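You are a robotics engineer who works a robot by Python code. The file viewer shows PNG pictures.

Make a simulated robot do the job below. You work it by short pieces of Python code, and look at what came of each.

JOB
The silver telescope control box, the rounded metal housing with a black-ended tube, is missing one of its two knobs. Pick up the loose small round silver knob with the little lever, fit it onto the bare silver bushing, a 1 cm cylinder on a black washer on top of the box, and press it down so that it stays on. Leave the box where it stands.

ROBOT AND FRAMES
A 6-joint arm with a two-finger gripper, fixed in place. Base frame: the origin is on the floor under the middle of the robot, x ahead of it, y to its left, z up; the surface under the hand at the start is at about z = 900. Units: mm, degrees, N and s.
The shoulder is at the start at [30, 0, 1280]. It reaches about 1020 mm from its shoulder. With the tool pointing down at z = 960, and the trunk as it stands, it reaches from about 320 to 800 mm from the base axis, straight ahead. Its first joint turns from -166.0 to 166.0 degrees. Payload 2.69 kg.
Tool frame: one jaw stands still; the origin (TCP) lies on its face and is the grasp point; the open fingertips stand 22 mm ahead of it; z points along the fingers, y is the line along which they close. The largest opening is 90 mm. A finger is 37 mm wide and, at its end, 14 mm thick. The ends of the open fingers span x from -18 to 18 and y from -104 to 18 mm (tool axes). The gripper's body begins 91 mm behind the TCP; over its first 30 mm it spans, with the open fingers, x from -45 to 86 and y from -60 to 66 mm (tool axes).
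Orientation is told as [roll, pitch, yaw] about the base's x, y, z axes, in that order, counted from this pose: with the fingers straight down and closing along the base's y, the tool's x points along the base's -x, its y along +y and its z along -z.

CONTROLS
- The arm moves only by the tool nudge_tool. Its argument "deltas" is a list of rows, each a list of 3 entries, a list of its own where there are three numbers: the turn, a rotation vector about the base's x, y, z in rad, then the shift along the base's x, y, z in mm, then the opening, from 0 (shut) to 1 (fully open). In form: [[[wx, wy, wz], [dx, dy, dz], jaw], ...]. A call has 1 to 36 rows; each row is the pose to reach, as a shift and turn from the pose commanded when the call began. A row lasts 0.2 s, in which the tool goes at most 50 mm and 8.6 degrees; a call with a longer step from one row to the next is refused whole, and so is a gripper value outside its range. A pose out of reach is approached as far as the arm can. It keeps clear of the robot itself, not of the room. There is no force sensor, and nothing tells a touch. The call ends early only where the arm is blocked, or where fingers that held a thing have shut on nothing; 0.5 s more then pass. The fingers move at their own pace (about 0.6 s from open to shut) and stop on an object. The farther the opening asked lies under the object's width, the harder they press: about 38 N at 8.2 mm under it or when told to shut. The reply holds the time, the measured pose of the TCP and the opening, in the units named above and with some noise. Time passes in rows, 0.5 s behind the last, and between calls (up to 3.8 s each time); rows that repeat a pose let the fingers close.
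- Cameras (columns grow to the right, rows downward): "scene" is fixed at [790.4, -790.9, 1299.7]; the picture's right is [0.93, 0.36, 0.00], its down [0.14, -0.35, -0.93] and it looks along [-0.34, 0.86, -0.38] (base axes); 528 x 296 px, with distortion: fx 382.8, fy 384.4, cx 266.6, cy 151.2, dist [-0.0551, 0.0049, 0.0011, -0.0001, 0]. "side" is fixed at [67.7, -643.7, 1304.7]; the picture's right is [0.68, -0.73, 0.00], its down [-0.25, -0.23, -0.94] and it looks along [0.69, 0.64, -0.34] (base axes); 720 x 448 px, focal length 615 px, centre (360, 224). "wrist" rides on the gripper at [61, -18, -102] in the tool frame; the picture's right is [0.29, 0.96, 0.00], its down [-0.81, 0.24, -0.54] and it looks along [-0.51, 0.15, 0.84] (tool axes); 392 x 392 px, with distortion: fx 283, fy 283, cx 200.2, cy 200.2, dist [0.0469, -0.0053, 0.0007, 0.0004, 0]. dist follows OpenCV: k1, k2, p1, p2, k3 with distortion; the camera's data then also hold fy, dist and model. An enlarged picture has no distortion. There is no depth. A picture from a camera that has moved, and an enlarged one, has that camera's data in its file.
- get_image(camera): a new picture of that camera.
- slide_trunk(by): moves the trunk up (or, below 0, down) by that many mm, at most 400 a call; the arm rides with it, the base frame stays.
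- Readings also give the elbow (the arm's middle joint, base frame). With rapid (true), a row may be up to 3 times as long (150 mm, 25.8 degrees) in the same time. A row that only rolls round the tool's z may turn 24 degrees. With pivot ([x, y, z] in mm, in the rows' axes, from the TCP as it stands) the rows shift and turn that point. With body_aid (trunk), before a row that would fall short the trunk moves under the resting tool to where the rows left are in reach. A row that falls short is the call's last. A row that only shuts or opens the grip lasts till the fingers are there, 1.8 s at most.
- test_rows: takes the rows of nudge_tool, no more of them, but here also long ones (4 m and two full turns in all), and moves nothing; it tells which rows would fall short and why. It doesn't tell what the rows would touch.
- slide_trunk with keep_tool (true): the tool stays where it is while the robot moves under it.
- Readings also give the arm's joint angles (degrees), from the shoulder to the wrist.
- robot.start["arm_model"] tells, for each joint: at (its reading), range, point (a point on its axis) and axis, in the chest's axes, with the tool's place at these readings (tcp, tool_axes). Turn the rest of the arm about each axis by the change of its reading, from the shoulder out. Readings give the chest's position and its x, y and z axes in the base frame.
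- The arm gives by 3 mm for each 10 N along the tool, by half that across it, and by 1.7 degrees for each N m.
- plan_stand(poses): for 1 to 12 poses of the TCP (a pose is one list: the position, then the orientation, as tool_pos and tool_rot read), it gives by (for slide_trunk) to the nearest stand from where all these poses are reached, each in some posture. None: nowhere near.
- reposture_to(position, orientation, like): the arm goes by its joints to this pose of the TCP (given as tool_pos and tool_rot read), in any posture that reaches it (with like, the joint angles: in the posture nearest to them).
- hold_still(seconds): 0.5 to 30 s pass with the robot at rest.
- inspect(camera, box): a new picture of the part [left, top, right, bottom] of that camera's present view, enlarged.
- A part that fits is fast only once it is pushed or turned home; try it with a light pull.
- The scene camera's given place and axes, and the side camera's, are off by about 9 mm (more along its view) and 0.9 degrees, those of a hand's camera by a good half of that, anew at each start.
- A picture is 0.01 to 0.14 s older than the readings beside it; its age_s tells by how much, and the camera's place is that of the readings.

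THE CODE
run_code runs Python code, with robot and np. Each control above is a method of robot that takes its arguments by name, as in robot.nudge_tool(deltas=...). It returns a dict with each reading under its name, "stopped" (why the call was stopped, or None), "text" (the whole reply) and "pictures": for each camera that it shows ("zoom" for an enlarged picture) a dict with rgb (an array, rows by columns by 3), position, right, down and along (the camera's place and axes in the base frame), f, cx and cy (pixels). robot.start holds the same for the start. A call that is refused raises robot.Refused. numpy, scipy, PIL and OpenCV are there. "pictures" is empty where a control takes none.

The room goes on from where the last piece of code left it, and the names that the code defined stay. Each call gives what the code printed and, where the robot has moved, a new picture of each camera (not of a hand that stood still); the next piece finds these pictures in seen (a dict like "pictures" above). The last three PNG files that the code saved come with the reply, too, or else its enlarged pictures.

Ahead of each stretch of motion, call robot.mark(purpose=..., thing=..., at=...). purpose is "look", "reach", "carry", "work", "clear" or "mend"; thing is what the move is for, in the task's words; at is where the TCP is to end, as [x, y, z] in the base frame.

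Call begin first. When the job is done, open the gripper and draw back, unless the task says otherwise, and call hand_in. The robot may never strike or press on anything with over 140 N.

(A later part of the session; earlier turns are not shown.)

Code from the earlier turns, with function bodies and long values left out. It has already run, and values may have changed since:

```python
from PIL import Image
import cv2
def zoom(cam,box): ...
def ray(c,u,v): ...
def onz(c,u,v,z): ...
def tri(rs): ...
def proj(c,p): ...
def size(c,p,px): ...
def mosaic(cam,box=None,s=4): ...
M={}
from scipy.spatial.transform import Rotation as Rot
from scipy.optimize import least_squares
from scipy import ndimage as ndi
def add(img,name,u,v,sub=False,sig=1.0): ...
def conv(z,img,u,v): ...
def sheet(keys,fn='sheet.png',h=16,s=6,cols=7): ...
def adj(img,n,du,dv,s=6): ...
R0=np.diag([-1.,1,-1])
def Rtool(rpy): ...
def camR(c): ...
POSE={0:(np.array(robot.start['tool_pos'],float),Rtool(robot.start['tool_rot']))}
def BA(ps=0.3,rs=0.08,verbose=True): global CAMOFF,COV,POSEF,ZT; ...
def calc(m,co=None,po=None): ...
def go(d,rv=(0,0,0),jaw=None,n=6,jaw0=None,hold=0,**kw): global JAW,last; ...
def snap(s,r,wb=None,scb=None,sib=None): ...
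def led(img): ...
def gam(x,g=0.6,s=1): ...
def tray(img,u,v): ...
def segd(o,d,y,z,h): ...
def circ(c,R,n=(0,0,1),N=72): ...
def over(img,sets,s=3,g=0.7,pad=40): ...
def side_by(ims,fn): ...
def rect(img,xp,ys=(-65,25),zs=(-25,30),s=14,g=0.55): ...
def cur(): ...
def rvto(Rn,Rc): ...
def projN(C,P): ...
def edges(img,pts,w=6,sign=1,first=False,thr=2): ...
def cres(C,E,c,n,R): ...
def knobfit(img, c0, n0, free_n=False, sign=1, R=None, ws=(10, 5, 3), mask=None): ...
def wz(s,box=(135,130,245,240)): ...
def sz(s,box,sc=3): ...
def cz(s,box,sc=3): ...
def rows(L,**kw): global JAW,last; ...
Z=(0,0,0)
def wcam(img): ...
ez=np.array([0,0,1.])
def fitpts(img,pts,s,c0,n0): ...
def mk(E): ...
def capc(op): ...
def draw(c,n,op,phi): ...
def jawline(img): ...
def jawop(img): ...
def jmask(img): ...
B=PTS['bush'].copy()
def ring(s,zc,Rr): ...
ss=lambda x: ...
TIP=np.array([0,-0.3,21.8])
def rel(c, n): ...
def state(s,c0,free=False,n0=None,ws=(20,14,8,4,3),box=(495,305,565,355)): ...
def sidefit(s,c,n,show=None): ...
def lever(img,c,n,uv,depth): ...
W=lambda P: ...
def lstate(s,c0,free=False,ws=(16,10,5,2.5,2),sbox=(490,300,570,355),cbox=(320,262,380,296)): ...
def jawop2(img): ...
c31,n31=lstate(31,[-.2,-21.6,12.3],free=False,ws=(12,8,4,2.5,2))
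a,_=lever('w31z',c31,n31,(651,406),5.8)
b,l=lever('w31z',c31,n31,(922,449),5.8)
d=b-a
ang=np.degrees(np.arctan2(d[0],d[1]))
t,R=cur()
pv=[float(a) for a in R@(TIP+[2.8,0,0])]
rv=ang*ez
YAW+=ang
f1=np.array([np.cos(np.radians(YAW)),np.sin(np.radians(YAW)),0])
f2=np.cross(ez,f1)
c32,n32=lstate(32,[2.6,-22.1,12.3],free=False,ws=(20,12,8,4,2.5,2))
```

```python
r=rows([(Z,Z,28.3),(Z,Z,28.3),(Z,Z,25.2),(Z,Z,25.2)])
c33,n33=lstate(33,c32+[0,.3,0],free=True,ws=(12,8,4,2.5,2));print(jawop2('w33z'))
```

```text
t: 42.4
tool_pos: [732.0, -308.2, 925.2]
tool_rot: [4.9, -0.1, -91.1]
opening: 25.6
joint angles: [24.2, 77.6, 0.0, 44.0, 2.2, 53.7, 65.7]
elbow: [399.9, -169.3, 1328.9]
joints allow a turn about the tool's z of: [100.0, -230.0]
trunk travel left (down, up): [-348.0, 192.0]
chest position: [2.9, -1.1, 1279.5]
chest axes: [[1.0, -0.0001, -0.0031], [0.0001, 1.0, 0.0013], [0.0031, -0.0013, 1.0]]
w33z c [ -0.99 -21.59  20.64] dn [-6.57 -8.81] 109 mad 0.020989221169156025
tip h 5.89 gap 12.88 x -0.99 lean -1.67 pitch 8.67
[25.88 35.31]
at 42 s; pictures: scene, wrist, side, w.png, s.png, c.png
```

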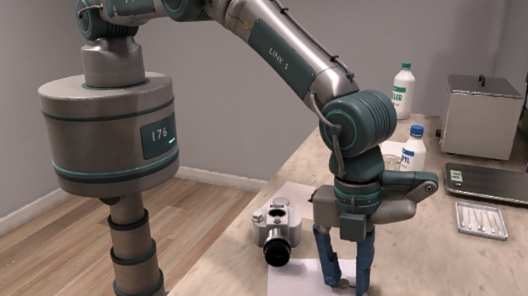

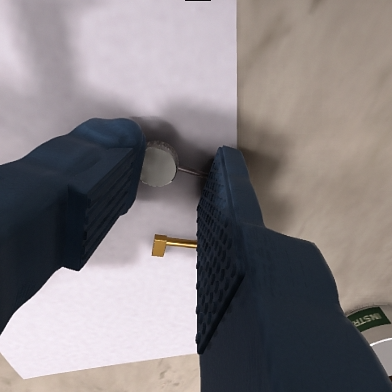

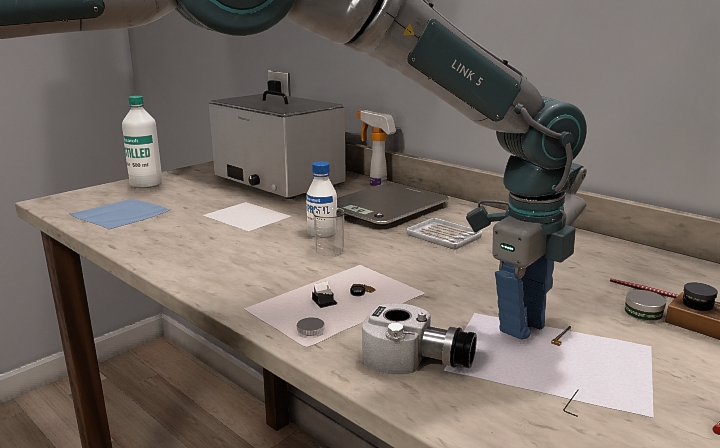

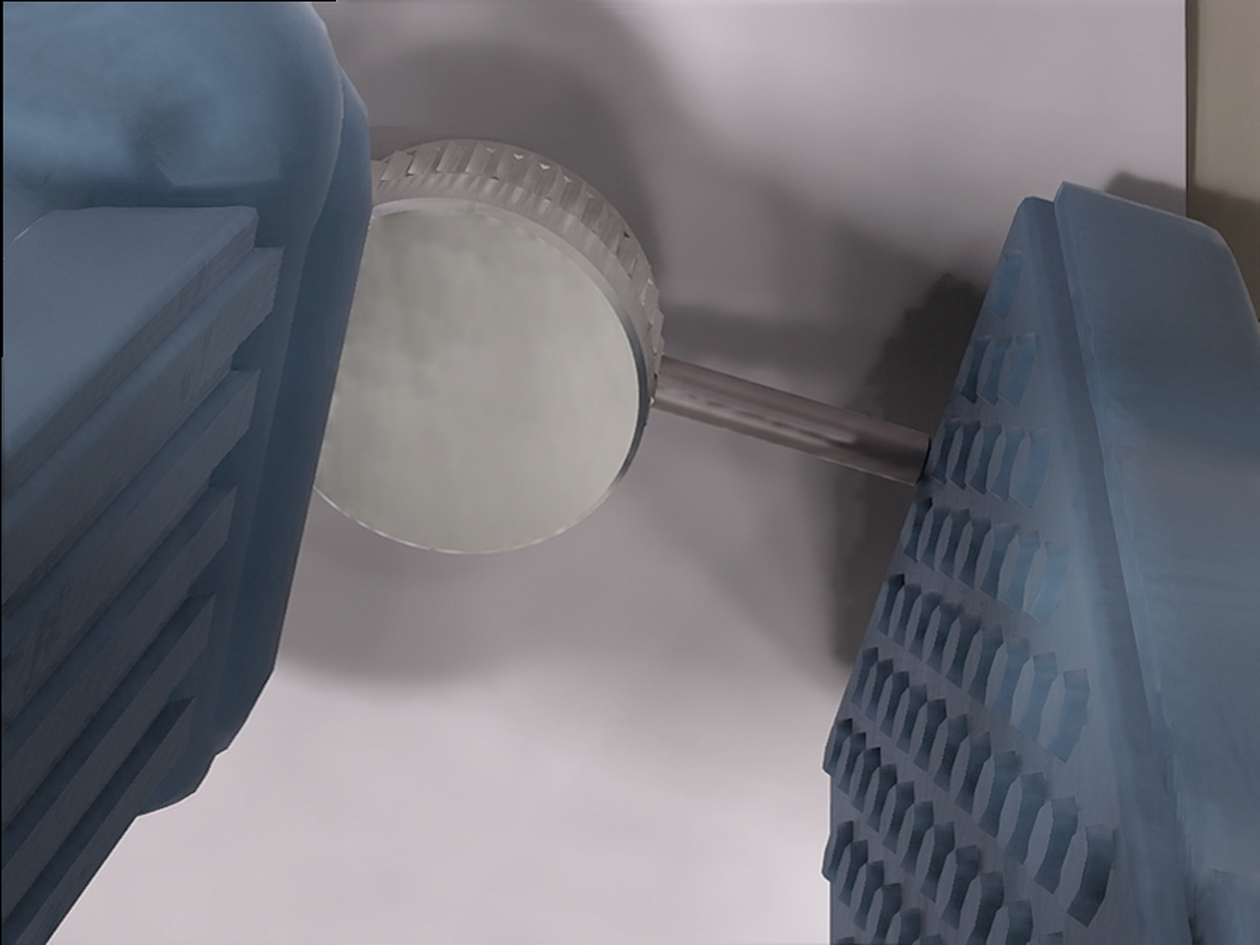

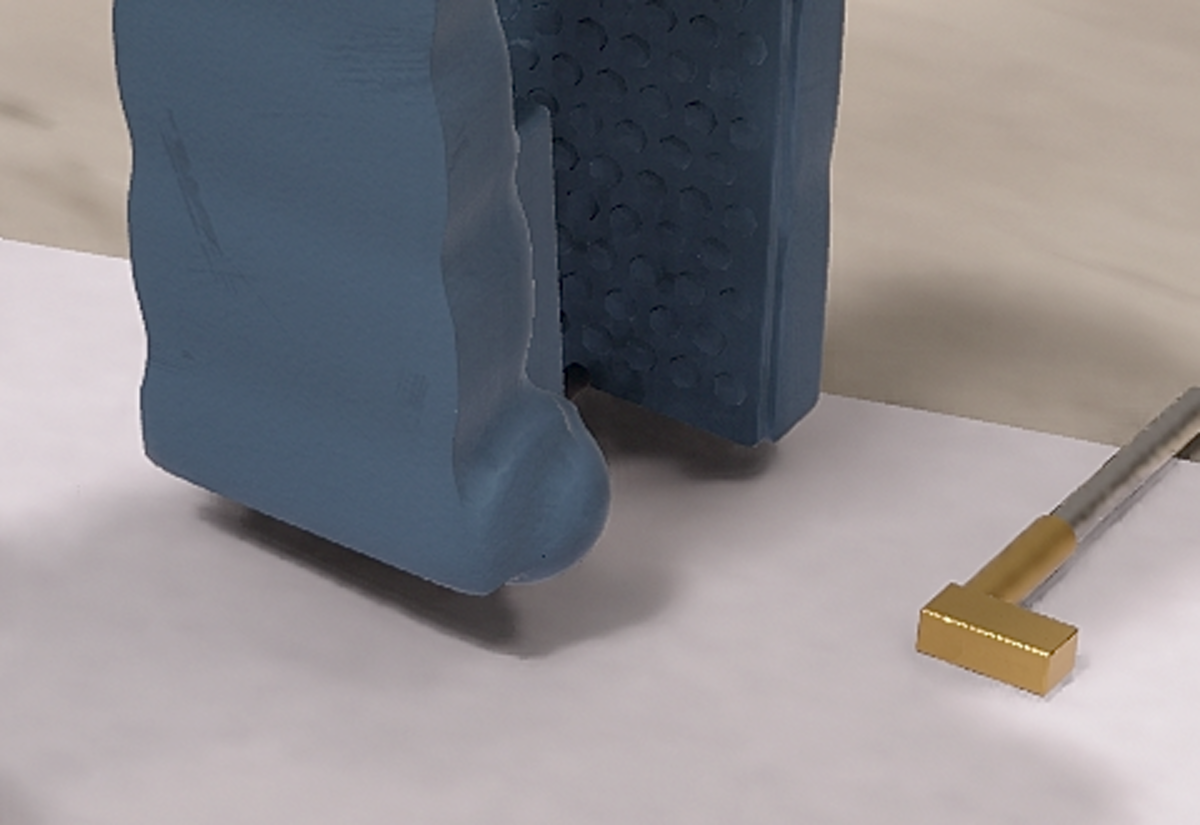

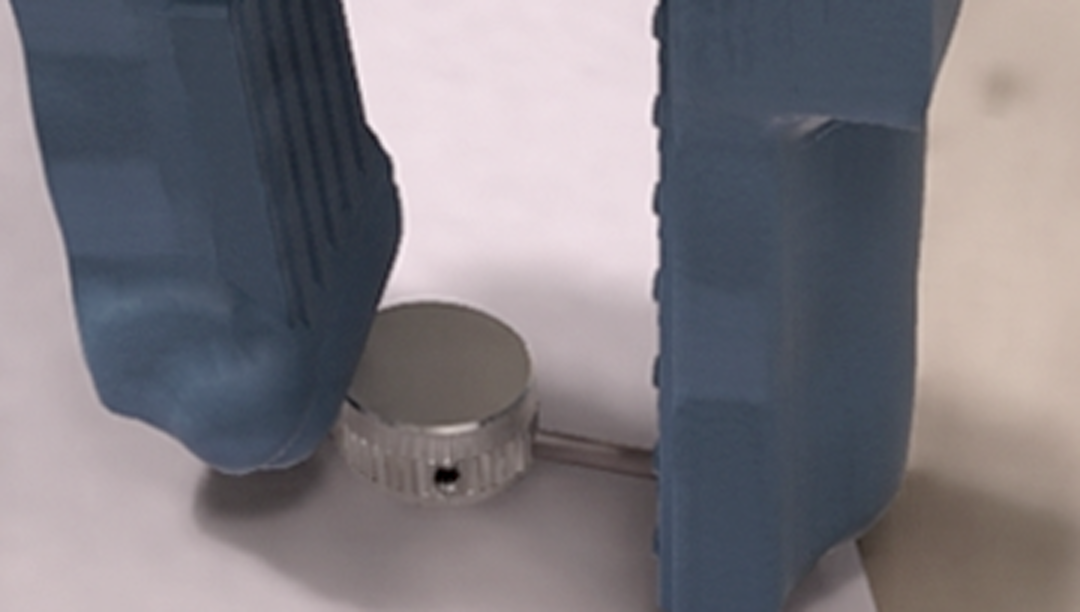

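```python
t,R=cur();pv=[float(a) for a in R@TIP];rv=1.75*f1
r=rows([(Z,3.5*ez,25.2),(Z,6*ez+0.5*f2,25.2),(rv*.5,6.5*ez+1.3*f2,34.0),(rv,5.5*ez+1.3*f2,34.0),(rv,4.5*ez+1.3*f2,34.0)],pivot=pv)
c34,n34=lstate(34,[2.0,-23,14.8],free=False,ws=(30,20,12,8,4,2.5,2));print(jawop2('w34z'))
```

```text
t: 43.9
tool_pos: [734.2, -308.9, 927.2]
tool_rot: [6.8, -0.2, -91.2]
opening: 33.4
joint angles: [24.5, 75.8, 0.0, 47.7, 3.4, 49.9, 64.7]
elbow: [394.5, -170.5, 1340.9]
joints allow a turn about the tool's z of: [100.0, -230.0]
trunk travel left (down, up): [-348.0, 192.0]
chest position: [6.3, -2.2, 1278.2]
chest axes: [[1.0, 0.0, -0.0041], [0.0, 1.0, 0.0017], [0.0041, -0.0017, 1.0]]
Traceback (most recent call last):
  File "code52", line 6, in lstate
    c,n=knobfit(img,c0,R.T@ez,free,sign=0,ws=ws);rel(c,n);return c,n
        ~~~~~~~^^^^^^^^^^^^^^^^^^^^^^^^^^^^^^^^^
  File "code17", line 11, in knobfit
    so=least_squares(lambda x:np.r_[cres(C,E,x[:3],nn(x),R),x[3:]*1e-4],x,loss='cauchy',f_scale=.03 if w<6 else .2);x=so.x
  File "code17", line 11, in <lambda>
    so=least_squares(lambda x:np.r_[cres(C,E,x[:3],nn(x),R),x[3:]*1e-4],x,loss='cauchy',f_scale=.03 if w<6 else .2);x=so.x
                                    ~~~~^^^^^^^^^^^^^^^^^^^
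  File "code16", line 15, in cres
    D=C['along']+np.outer((E[:,0]-C['cx'])/C['f'],C['right'])+np.outer((E[:,1]-C['cy'])/C['f'],C['down'])
                           ~^^^^^
IndexError: too many indices for array: array is 1-dimensional, but 2 were indexed
at 44 s; pictures: scene, wrist, side, w.png, s.png, c.png
```

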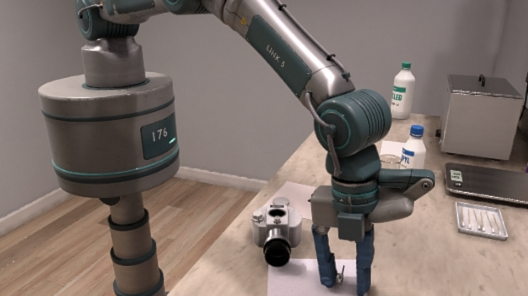

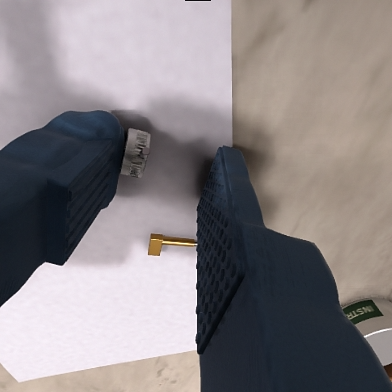

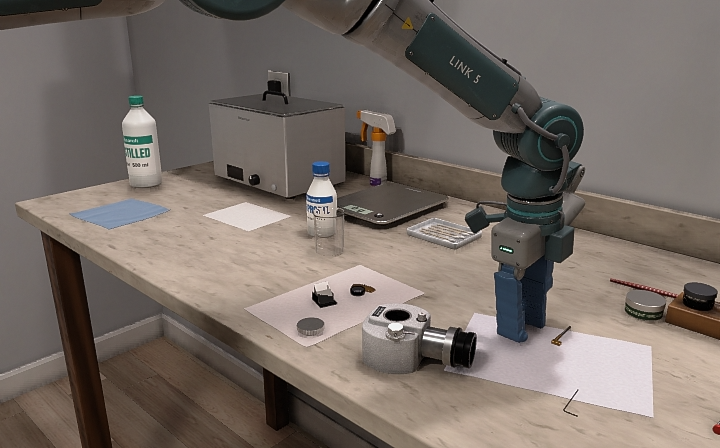

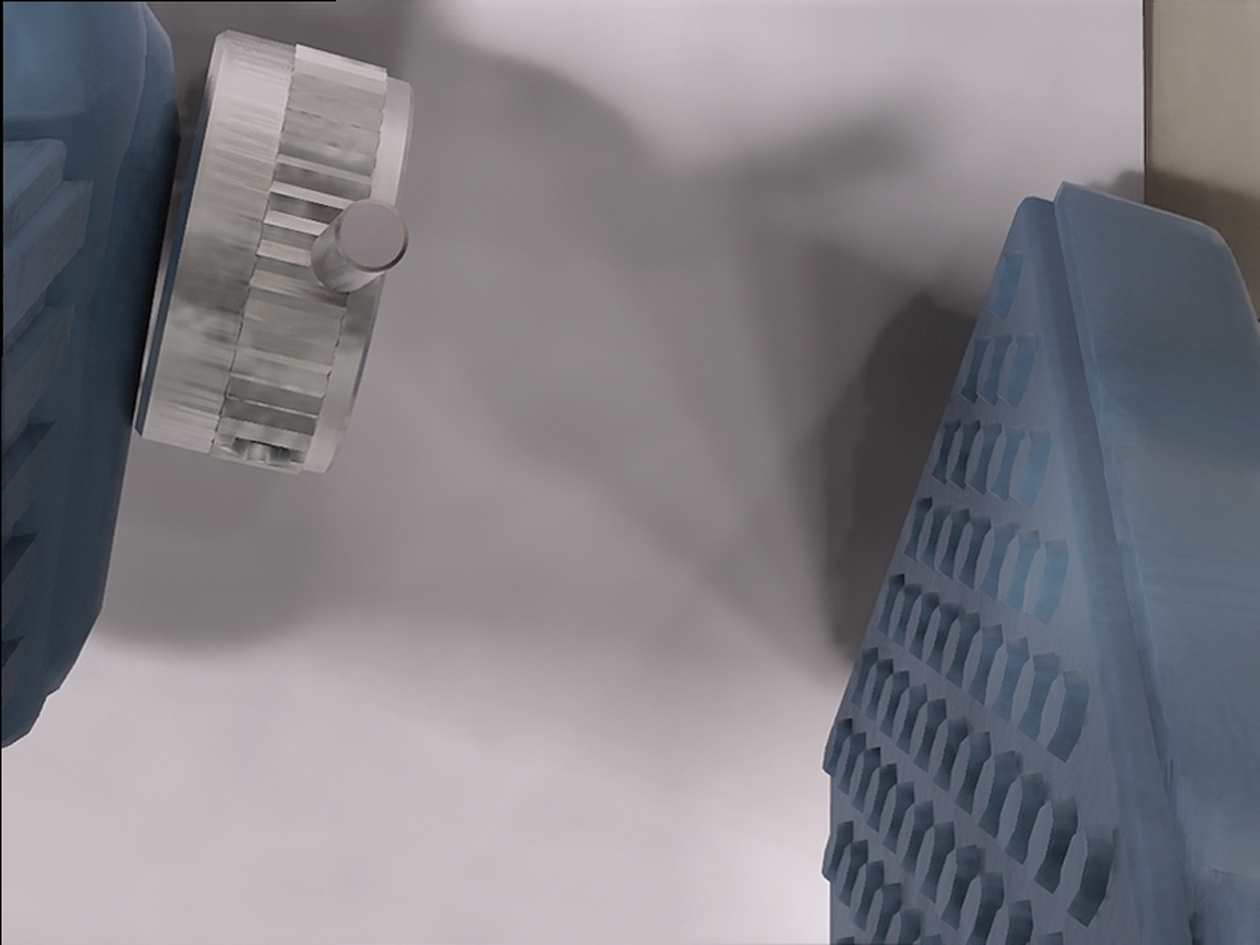

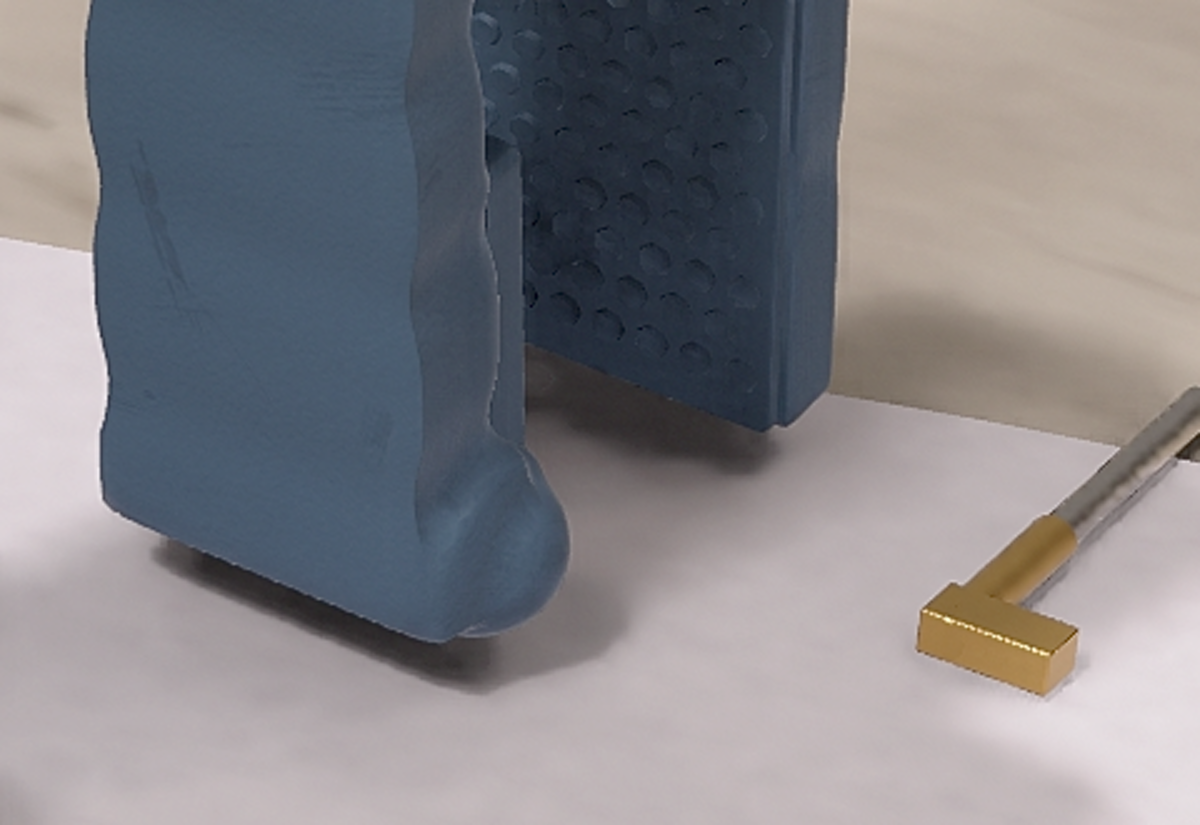

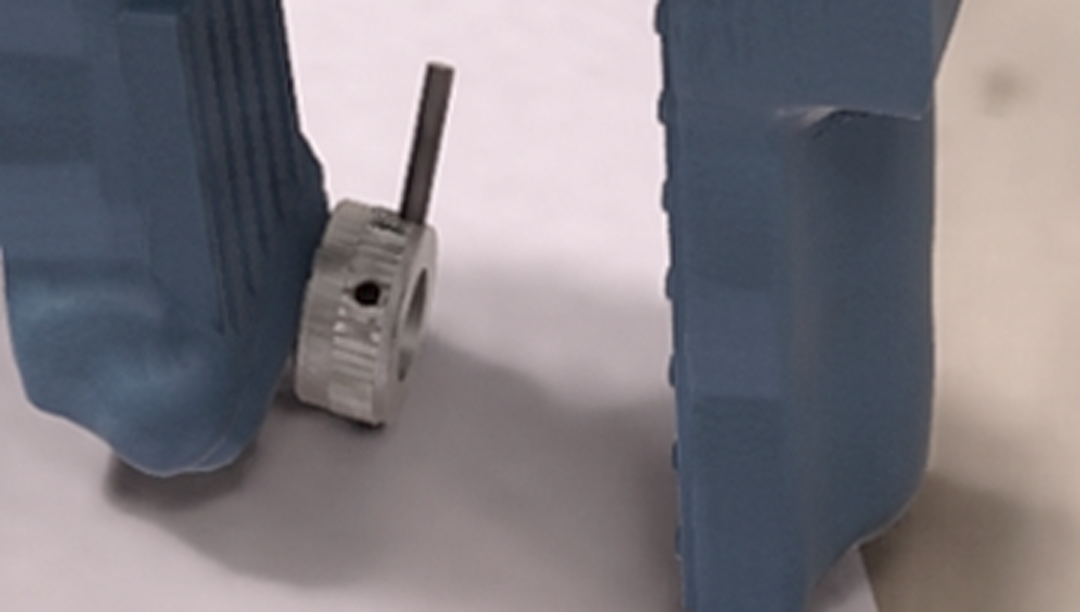

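```python
wz(34,(95,110,175,195));cz(34,[328,260,358,292],6)
Image.fromarray(gam(M['w34z']['rgb'],.7,2)).save('w.png')
```

```text
at 44 s; pictures: c.png, w.png
```

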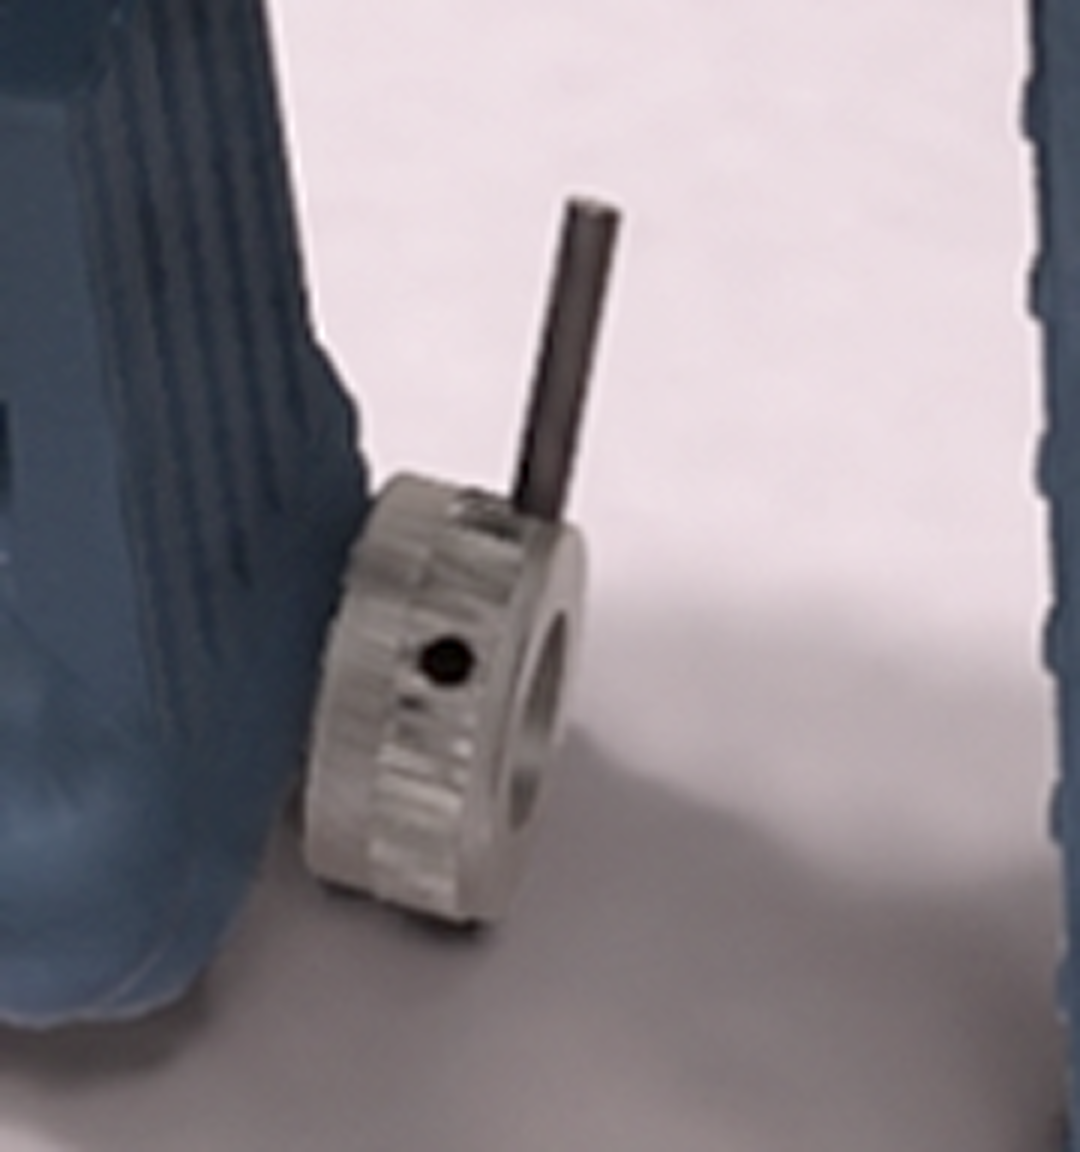

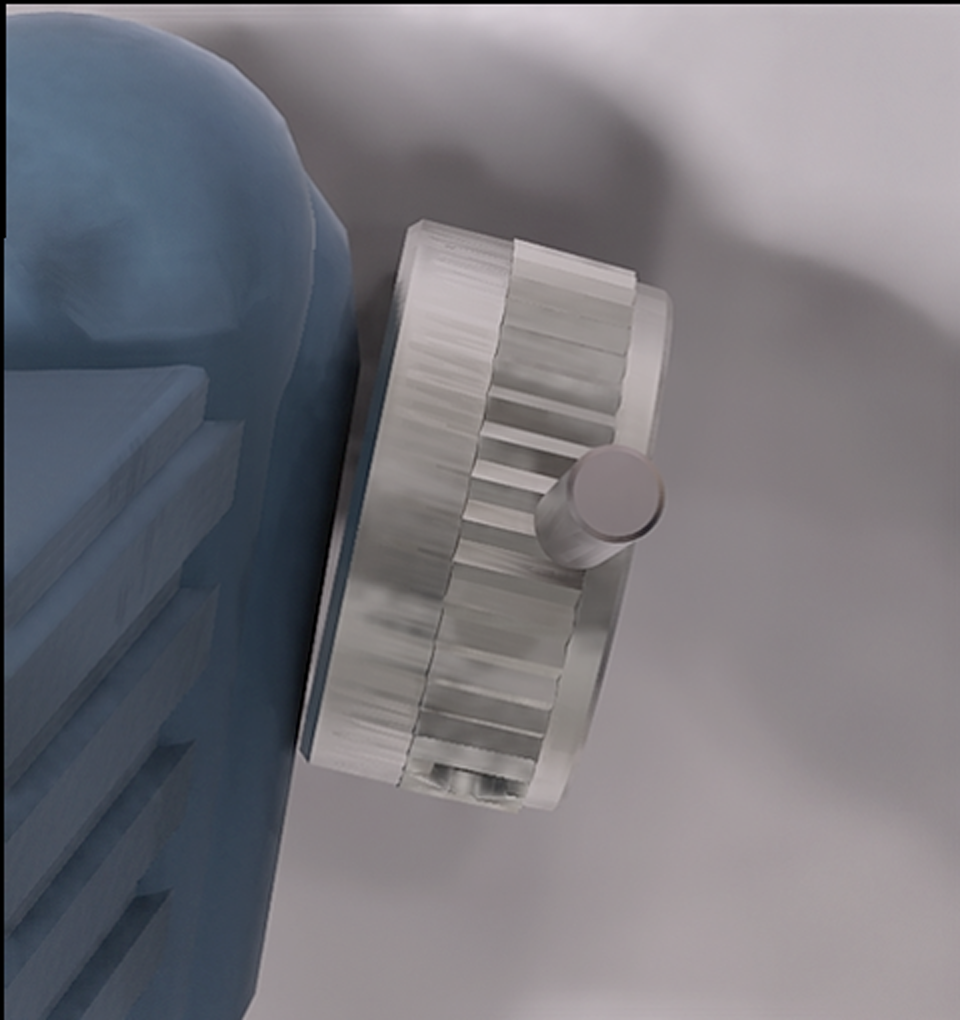

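```python
ims=[robot.get_image(camera=c)['pictures'][c]['rgb'] for c in ['scene','side','wrist']]
Image.fromarray(cv2.resize(ims[0],None,fx=2.5,fy=2.5,interpolation=cv2.INTER_CUBIC)).save('a.png')
Image.fromarray(cv2.resize(ims[1],None,fx=2,fy=2,interpolation=cv2.INTER_CUBIC)).save('b.png')
Image.fromarray(cv2.resize(ims[2],None,fx=2.5,fy=2.5,interpolation=cv2.INTER_CUBIC)).save('d.png')
```

```text
at 44 s; pictures: a.png, b.png, d.png
```

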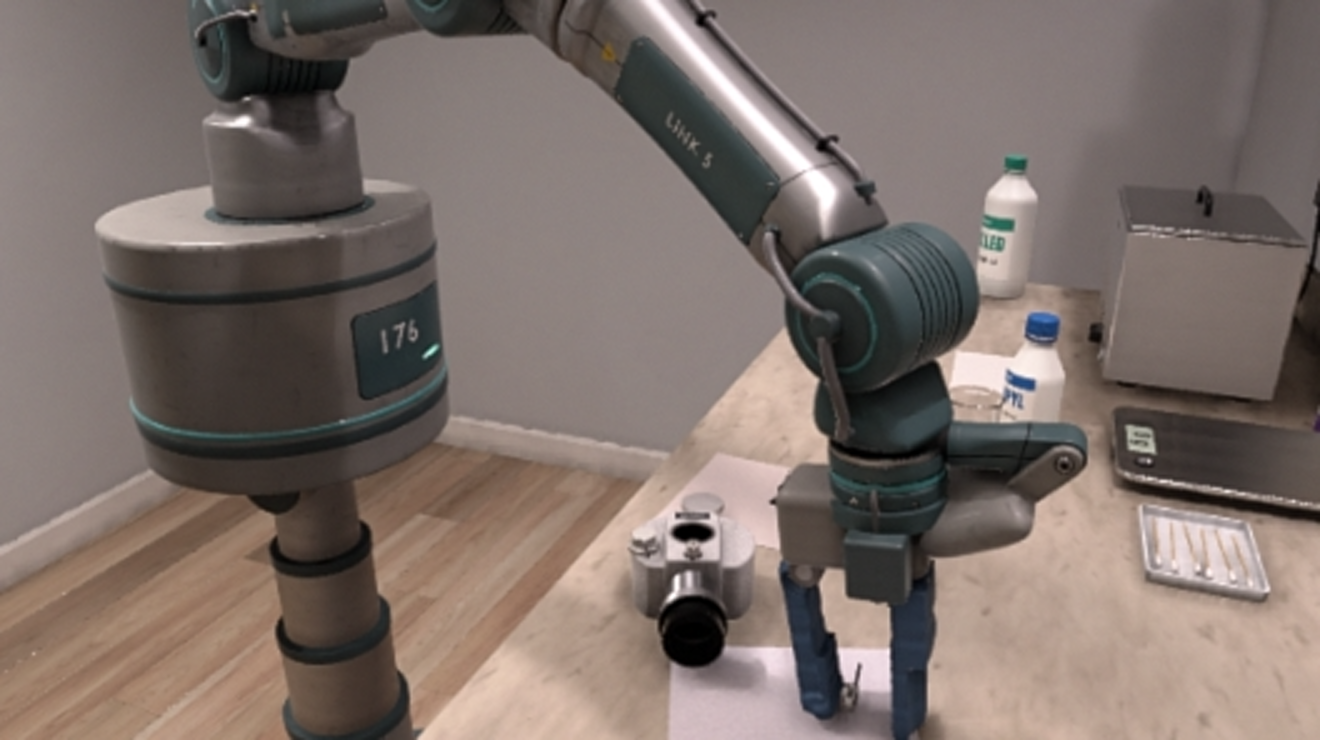

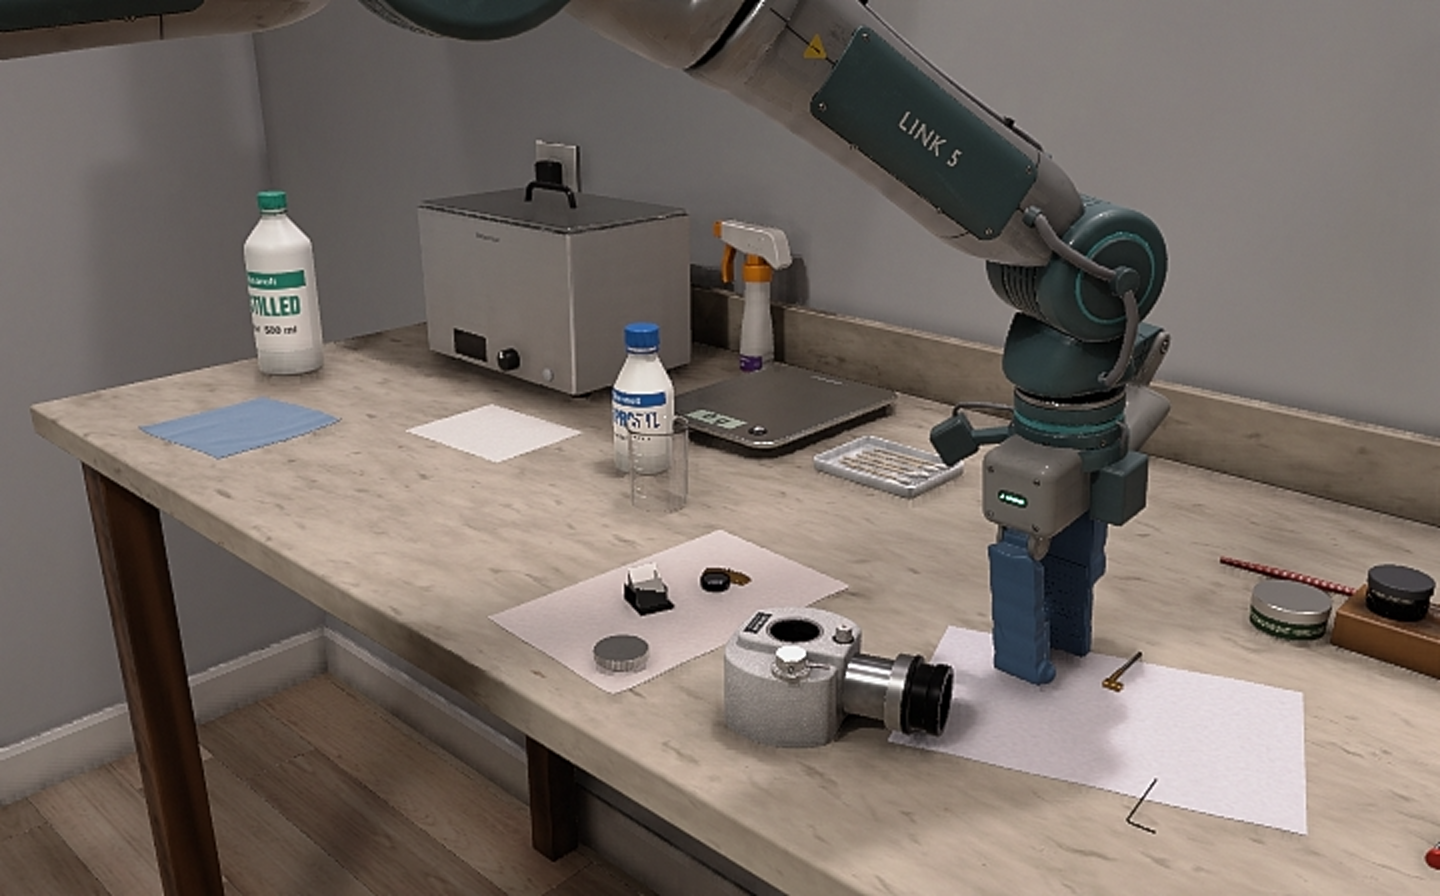

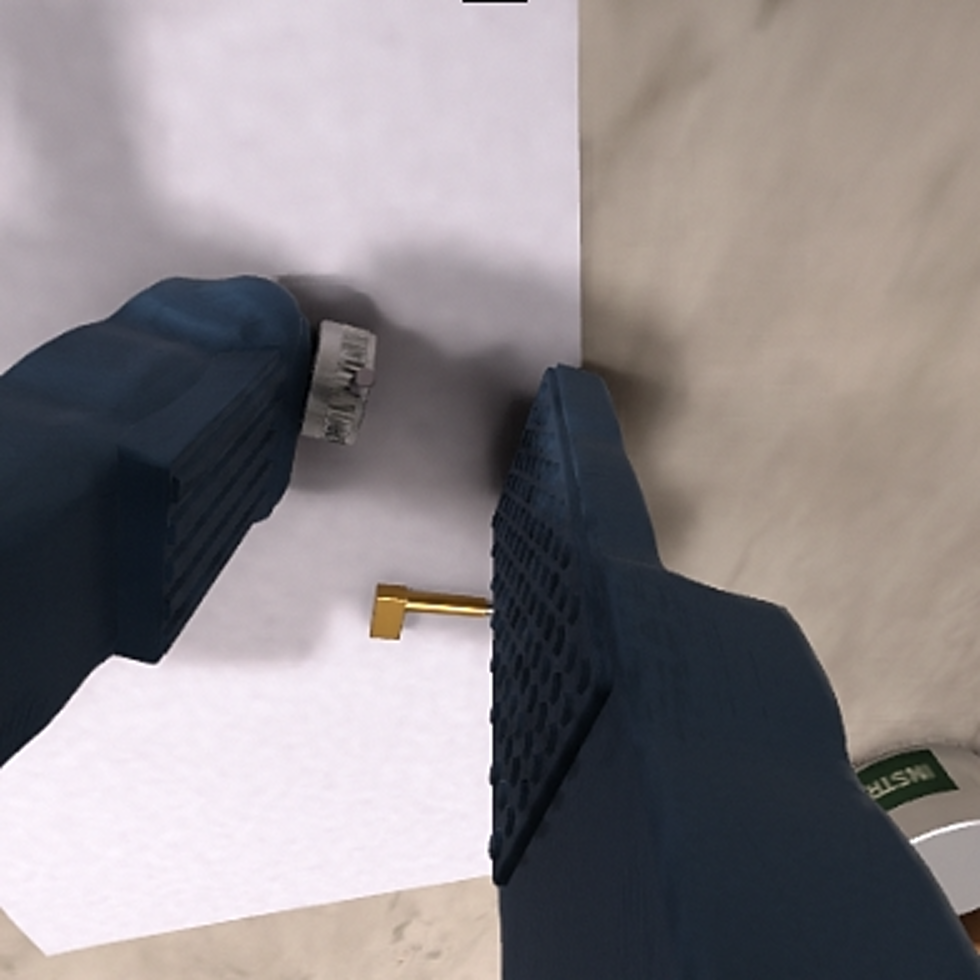

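```python
Image.fromarray(gam(M['w34z']['rgb'],.7,2)).save('w.png')
Image.fromarray(gam(M['sc34z']['rgb'],.7,5)).save('c.png')
print([k for k in M.keys()])
print(POSE.keys(),POSEF.keys())
print(robot.start['arm_model'])
```

```text
['w0', 'sc0', 'si0', 'w1', 'sc1', 'si1', 'si1z', 'w1z', 'w2', 'sc2', 'si2', 'si2z', 'w2z', 'sc2z', 'w3', 'sc3', 'si3', 'w3z', 'w4z', 'si4z', 'w5z', 'si5z', 'sc5z', 'w6z', 'si6z', 'w7z', 'si7z', 'w8z', 'si8z', 'w9z', 'si9z', 'w10z', 'si10z', 'w11z', 'si11z', 'siB', 'scB', 'w12', 'sc12', 'si12', 'siK', 'scK', 'w12z', 'w13z', 'si13z', 'w14z', 'si14z', 'w15z', 'si15z', 'w16z', 'si16z', 'w17z', 'si17z', 'w18z', 'si18z', 'w19z', 'si19z', 'w20z', 'si20z', 'w21z', 'si21z', 'w22z', 'si22z', 'w23z', 'si23z', 'w24z', 'si24z', 'w25z', 'si25z', 'w26z', 'si26z', 'w27z', 'si27z', 'sc27z', 'w28z', 'si28z', 'sc28z', 'w29z', 'si29z', 'sc29z', 'w30z', 'si30z', 'sc30z', 'w31z', 'si31z', 'sc31z', 'w32z', 'si32z', 'sc32z', 'w33z', 'si33z', 'sc33z', 'w34z', 'si34z', 'sc34z']
dict_keys([0, 1, 2, 3, 4, 5, 6, 7, 8, 9, 10, 11, 12, 13, 14, 15, 16, 17, 18, 19, 20, 21, 22, 23, 24, 25, 26, 27, 28, 29, 30, 31, 32, 33, 34]) dict_keys([0, 1, 2, 3, 4, 5, 6, 8, 26, 27])
{'at': [4.81, 20.83, 0.0, 115.51, 0.0, 43.57, -4.81], 'range': [[-164.0, 164.0], [-84.0, 118.0], [0.0, 0.0], [2.0, 147.0], [-164.0, 164.0], [-115.0, 115.0], [-172.0, 172.0]], 'point': [[27.0, 0.2, -172.4], [26.6, 0.3, 0.7], [69.4, -3.3, 114.6], [206.1, -14.8, 366.3], [317.2, -24.2, 307.2], [492.9, -39.0, 123.5], [493.2, -39.0, 53.5]], 'axis': [[0.0027, -0.0002, -1.0], [0.0839, 0.9965, 0.0], [0.0, 0.0, 0.0], [0.0839, 0.9965, 0.0], [0.6899, -0.0581, -0.7216], [0.0839, 0.9965, 0.0], [0.0043, -0.0003, -1.0]], 'slides': [False, False, False, False, False, False, False], 'tcp': [493.9, -39.0, -114.5], 'tool_axes': [[-1.0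, 0.0, -0.0043], [0.0, 1.0, -0.0003], [0.0043, -0.0003, -1.0]]}
at 44 s; pictures: w.png, c.png
```

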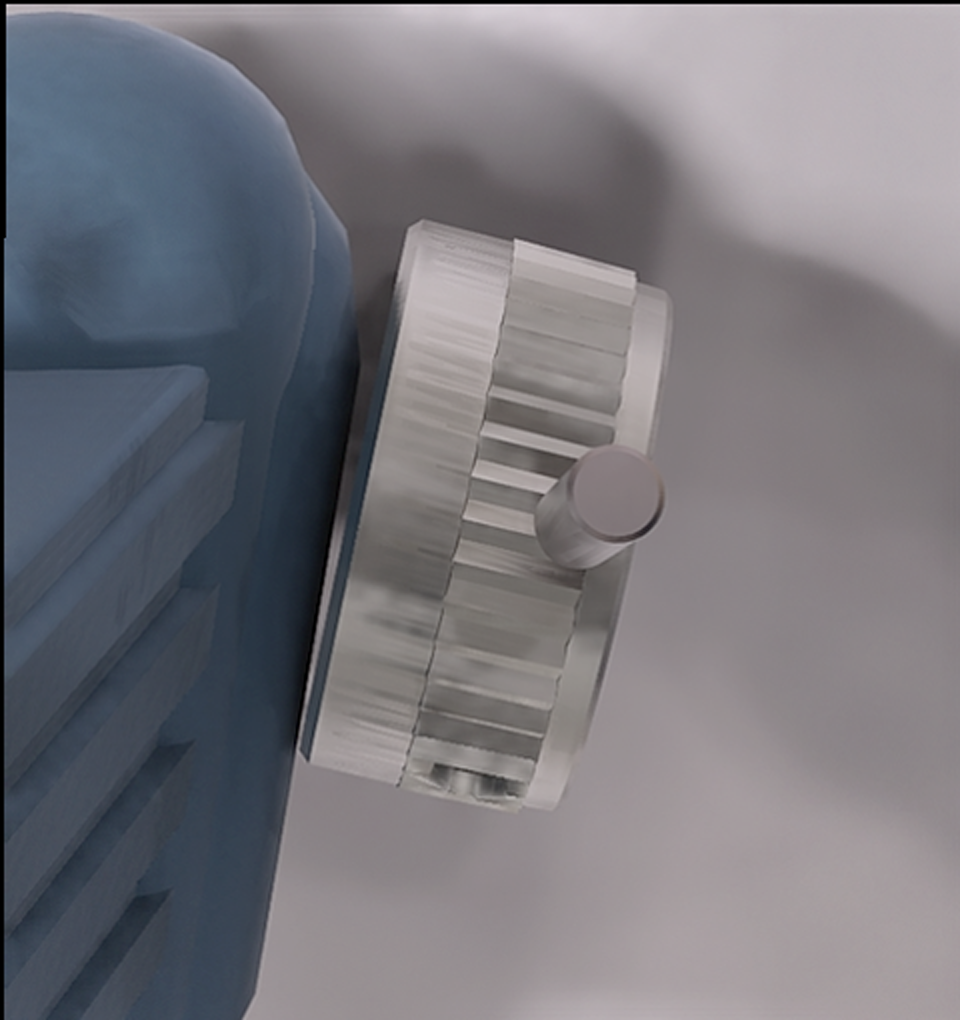

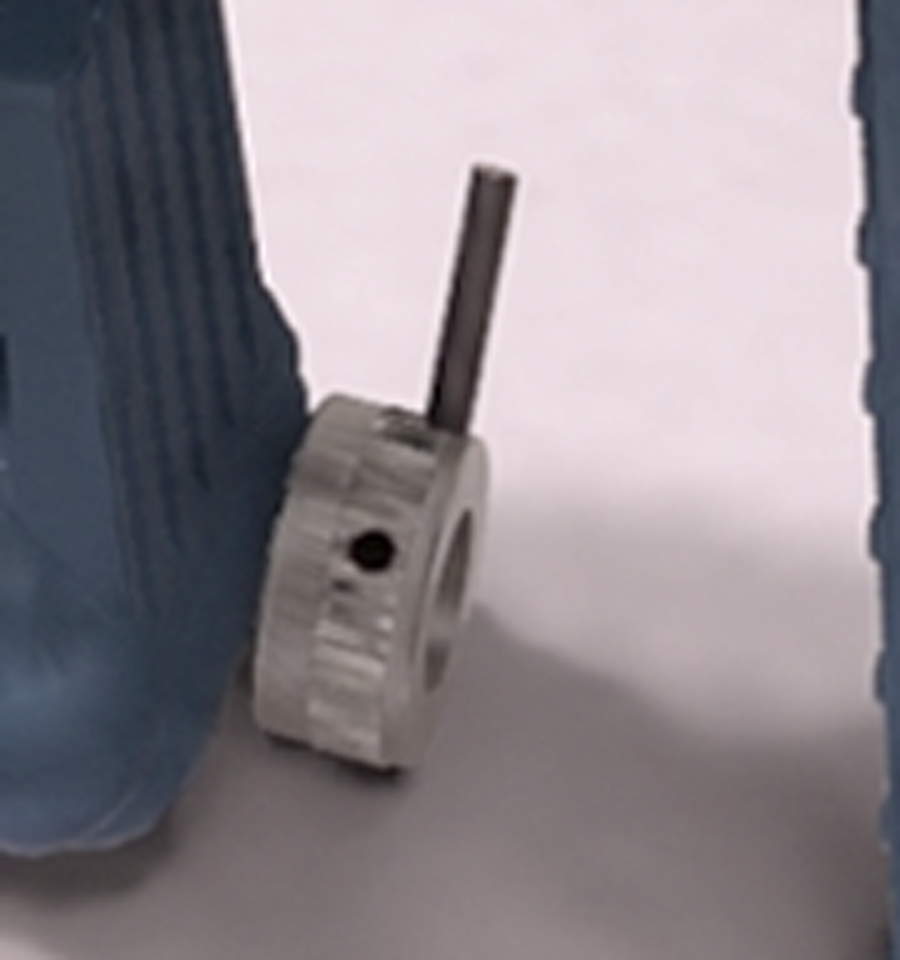

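```python
Cw=calc(M['w34z']);Cs=calc(M['sc34z'])
le,e=tri([ray(Cw,616/2,492/2),ray(Cs,594/6,208/6)]);print('lever end',le,e)
bc,e=tri([ray(Cw,612/2,550/2),ray(Cs,538/6,720/6)]);print('bore c',bc,e)
for z in (909.8,):
    P=[onz(Cw,u/2,v/2,z) for u,v in [((412+303)/2,(228+752)/2),(612,550)]];print(P,P[1]-P[0])
def kmodel(x):
    c=x[:3];az,el,ph=np.radians(x[3:6])
    n=np.array([np.cos(az)*np.cos(el),np.sin(az)*np.cos(el),np.sin(el)]) # to bore
    h=np.cross(ez,n);h/=np.linalg.norm(h);u=np.cross(n,h)
    L=np.cos(ph)*u+np.sin(ph)*h
    return c,n,L
def ends(C,c,n,R):
    v=c-C['position'];t=np.cross(v,n);t/=np.linalg.norm(t);a,b=proj(C,c+R*t),proj(C,c-R*t)
    return (a,b) if a[1]<b[1] else (b,a)
def res(x):
    c,n,L=kmodel(x);o=x[6:9]
    a,b=ends(Cw,c-3.75*n,n,8.2);a2,b2=ends(Cw,c+3.75*n,n,8.3)
    return np.r_[a-np.array([412,228])/2,b-np.array([303,752])/2,a2-np.array([668,292])/2,b2-np.array([556,808])/2,
      proj(Cw,c+2.05*n+21.5*L)-np.array([616,492])/2,
      2*(proj(Cs,c+o+2.05*n+21.5*L)-np.array([594,208])/6),2*(proj(Cs,c+o+3.75*n)-np.array([538,720])/6),o*1.0]
so=least_squares(res,[702,-303,910,0,0,30,0,0,0]);print(so.x.round(2),so.fun.round(1))
print(CAMOFF,POSE[34][0],POSE[27][0],POSEF[27][0],POSE[26][0],POSEF[26][0])
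```

```text
lever end [ 709.21 -291.91  927.33] [0.13764040555683876, 0.13764040555677648]
bore c [ 710.24 -302.51  908.81] [0.18438831802407654, 0.18438831802408326]
[array([ 702.14, -301.71,  909.8 ]), array([ 710.02, -302.05,  909.8 ])] [ 7.88 -0.35  0.  ]
[ 706.08 -301.66  910.41   -3.23   -0.78   29.75    0.51   -0.85   -1.49] [ 3.1 -0.4  2.9  1.1 -2.6 -1.8 -2.9  1.  -0.4  0.   1.1 -0.8 -1.1  0.5
  0.5 -0.8 -1.5]
{'scene': array([-13.24,   6.71,   9.6 ,   0.36,   0.15,   0.47]), 'side': array([ 4.55, 11.15, -4.67, -0.01,  0.09,  0.27]), 'wrist': array([-6.77, -1.21, 16.95, -0.37, -0.19, -0.  ])} [ 734.2 -308.9  927.2] [ 734.8 -312.6  935.7] [ 736.33 -313.1   936.15] [ 714.2 -301.7  927.1] [ 714.2 -301.7  927.1]
at 44 s; pictures: none, as the robot has not moved
```

```python
AM=robot.start['arm_model']
def fk(q,chest=None,pts=False):
    chest=np.array(last['chest position']) if chest is None else chest;CA=np.array(last['chest axes']).T
    R=np.eye(3);t=np.zeros(3);P=[]
    for i in range(7):
        a=np.array(AM['axis'][i]);p=np.array(AM['point'][i]);P.append(chest+CA@(R@p+t))
        if not a.any():continue
        Ri=Rot.from_rotvec(a/np.linalg.norm(a)*np.radians(q[i]-AM['at'][i])).as_matrix()
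        t=R@(p-Ri@p)+t;R=R@Ri
    o=(chest+CA@(R@np.array(AM['tcp'])+t),CA@R@np.array(AM['tool_axes']).T)
    return o+(np.array(P),) if pts else o
t_,R_=fk(last['joint angles']);print(t_,rvto(R_,cur()[1]))
def ik(t,R,q0,chest=None):
    ix=[0,1,3,4,5,6]
    def f(x):
        q=np.zeros(7);q[ix]=x;a,b=fk(q,chest);return np.r_[a-t,5*rvto(b,R)]
    so=least_squares(f,np.array(q0,float)[ix]);q=np.zeros(7);q[ix]=so.x;return q,np.abs(so.fun).max()
KS=np.array([706.05,-301.8,909.8])
t,R=cur();print('knob in tool',R.T@(KS-t))
Rg=Rtool([12,0,-3]);tg=KS+[0,-3.7,0]-Rg@np.array([-11.3,-9,11.5])
qg,e=ik(tg,Rg,last['joint angles']);print(tg,qg.round(1),e)
def Rh(az,al=0):
    a,l=np.radians([az,al]);z=np.array([np.cos(a)*np.cos(l),np.sin(a)*np.cos(l),-np.sin(l)]);y=np.array([np.sin(a),-np.cos(a),0]);return np.c_[np.cross(y,z),y,z]
def rpy(R): return Rot.from_matrix(R@R0.T).as_euler('xyz',degrees=True)
for az in (60,50,30,10,-4):
    Rp=Rh(az);tp=B-Rp@np.array([-15.3,-9,11.5])
    for q5 in (-100,100):
        q,e=ik(tp,Rp,[45,50,0,100,q5,90,0]);print(az,q.round(1),round(e,2))
print(robot.test_rows(deltas=[[list(map(float,np.radians(rvto(Rg,R)))),list(map(float,tg-t)),0.3]])['text'])
```

```text
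[ 732.69 -308.68  928.79] [ 0.05 -0.26 -0.05]
knob in tool [  6.57 -30.15  13.9 ]
[ 695.1  -298.51  922.92] [ 27.7  78.7   0.   43.   12.1  63.8 -30.6] 3.410605131648481e-13
60 [47.2 85.   0.  63.2 75.2 98.9 30.5] 0.0
60 [47.2 85.   0.  63.2 75.2 98.9 30.5] 0.0
50 [  48.2   81.1    0.    74.7 -277.5   93.4   23.8] 0.0
50 [48.2 81.1  0.  74.7 82.5 93.4 23.8] 0.0
30 [  48.3   76.1    0.    93.6 -258.5   87.9   10.1] 0.0
30 [ 48.3  76.1   0.   93.6 101.5  87.9  10.1] 0.0
10 [  44.4   74.1    0.   107.7 -234.4   91.1   -1.5] 0.0
10 [ 44.4  74.1   0.  107.7 125.6  91.1  -1.5] 0.0
-4 [  38.5   74.     0.   114.5 -214.8   97.1   -4.9] 0.0
-4 [ 38.5  74.    0.  114.5 145.2  97.1  -4.9] 0.0
every row is in reach
at 44 s; pictures: scene, wrist, side
```

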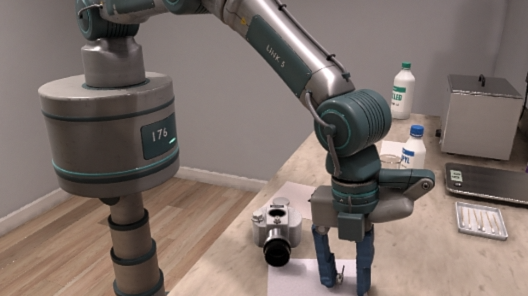

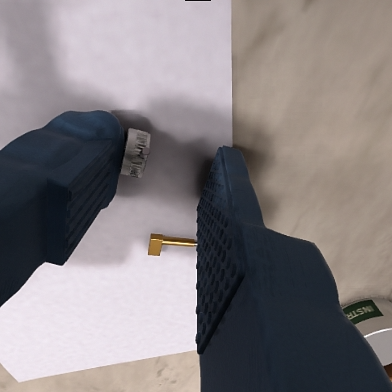

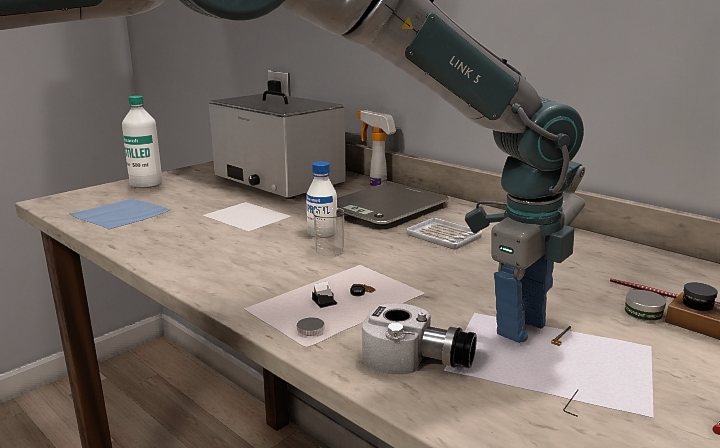

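```python
def go(poses,**kw):
    t,R=cur();return rows([(rvto(Rn,R),tn-t,op) for tn,Rn,op in poses],**kw)
t,R=cur();k0=R.T@(KS-t);N=20;P=[]
for i in range(1,N+1):
    a=ss(min(1,i/5));b=ss(max(0,(i-2)/(N-2)));c=ss(max(0,(i-13)/(N-13)))
    kt=np.array([k0[0]+(-11.3-k0[0])*b,k0[1]+(-21-k0[1])*a,k0[2]+(19.8-k0[2])*a-4.5*c])
    Rn=Rtool([6.8,-0.2+0.2*b,-91.2+88.2*b]);op=38 if i==1 else (43 if i<17 else 37)
    P.append((KS-Rn@kt,Rn,op))
for tn,Rn,op in P:
    (cy,cz_),_=capc(op);print(tn.round(1),rpy(Rn).round(1),op,'tip',round((tn+Rn@TIP)[2]-901.3,1),'cap',round((tn+Rn@[0,cy,cz_])[2]-908.3,1))
robot.mark(purpose="mend",thing="small round silver knob with the little lever",at=[float(a) for a in P[-1][0]])
go(P)
wz(35,(105,140,235,250))
```

```text
[ 733.2 -308.9  927.7] [  6.8  -0.2 -91.2] 38 tip 4.7 cap 2.5
[ 730.8 -308.8  928.9] [  6.8  -0.2 -91.2] 43 tip 5.9 cap 3.1
[ 728.  -308.3  930.3] [  6.8  -0.2 -90.4] 43 tip 7.3 cap 4.5
[ 725.8 -307.1  931.5] [  6.8  -0.2 -88.2] 43 tip 8.5 cap 5.7
[ 725.  -305.2  932. ] [  6.8  -0.2 -84.7] 43 tip 9.0 cap 6.2
[ 725.  -302.8  932. ] [  6.8  -0.2 -80.1] 43 tip 9.0 cap 6.2
[ 724.7 -299.9  932. ] [  6.8  -0.2 -74.6] 43 tip 9.0 cap 6.2
[ 723.9 -296.7  932. ] [  6.8  -0.1 -68.3] 43 tip 9.0 cap 6.2
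[ 722.6 -293.4  931.9] [  6.8  -0.1 -61.6] 43 tip 9.0 cap 6.2
[ 720.6 -290.3  931.9] [  6.8  -0.1 -54.4] 43 tip 9.0 cap 6.2
[ 718.  -287.4  931.9] [  6.8  -0.1 -47.1] 43 tip 9.0 cap 6.2
[ 714.9 -285.1  931.9] [  6.8  -0.1 -39.8] 43 tip 9.0 cap 6.2
[ 711.6 -283.3  931.9] [  6.8  -0.1 -32.6] 43 tip 9.0 cap 6.1
[ 708.1 -282.2  931.7] [  6.8  -0.1 -25.9] 43 tip 8.7 cap 5.9
[ 704.8 -281.6  931.1] [  6.8  -0.  -19.6] 43 tip 8.1 cap 5.3
[ 701.8 -281.4  930.2] [  6.8  -0.  -14.1] 43 tip 7.2 cap 4.4
[ 699.3 -281.6  929.2] [ 6.8 -0.  -9.5] 37 tip 6.3 cap 4.2
[ 697.4 -281.8  928.4] [ 6.8 -0.  -6. ] 37 tip 5.4 cap 3.3
[ 696.2 -282.1  927.7] [ 6.8 -0.  -3.8] 37 tip 4.7 cap 2.7
[ 695.8 -282.2  927.5] [ 6.8  0.  -3. ] 37 tip 4.5 cap 2.4
t: 48.6
tool_pos: [694.8, -281.6, 925.6]
tool_rot: [7.0, -0.2, -3.1]
opening: 36.7
joint angles: [25.1, 73.9, 0.0, 52.0, 7.9, 56.6, -26.7]
elbow: [393.6, -168.3, 1353.9]
joints allow a turn about the tool's z of: [190.0, -140.0]
trunk travel left (down, up): [-348.0, 192.0]
chest position: [6.2, -2.1, 1278.2]
chest axes: [[1.0, 0.0, -0.0041], [0.0, 1.0, 0.0017], [0.0041, -0.0017, 1.0]]
at 49 s; pictures: scene, wrist, side, w.png
```

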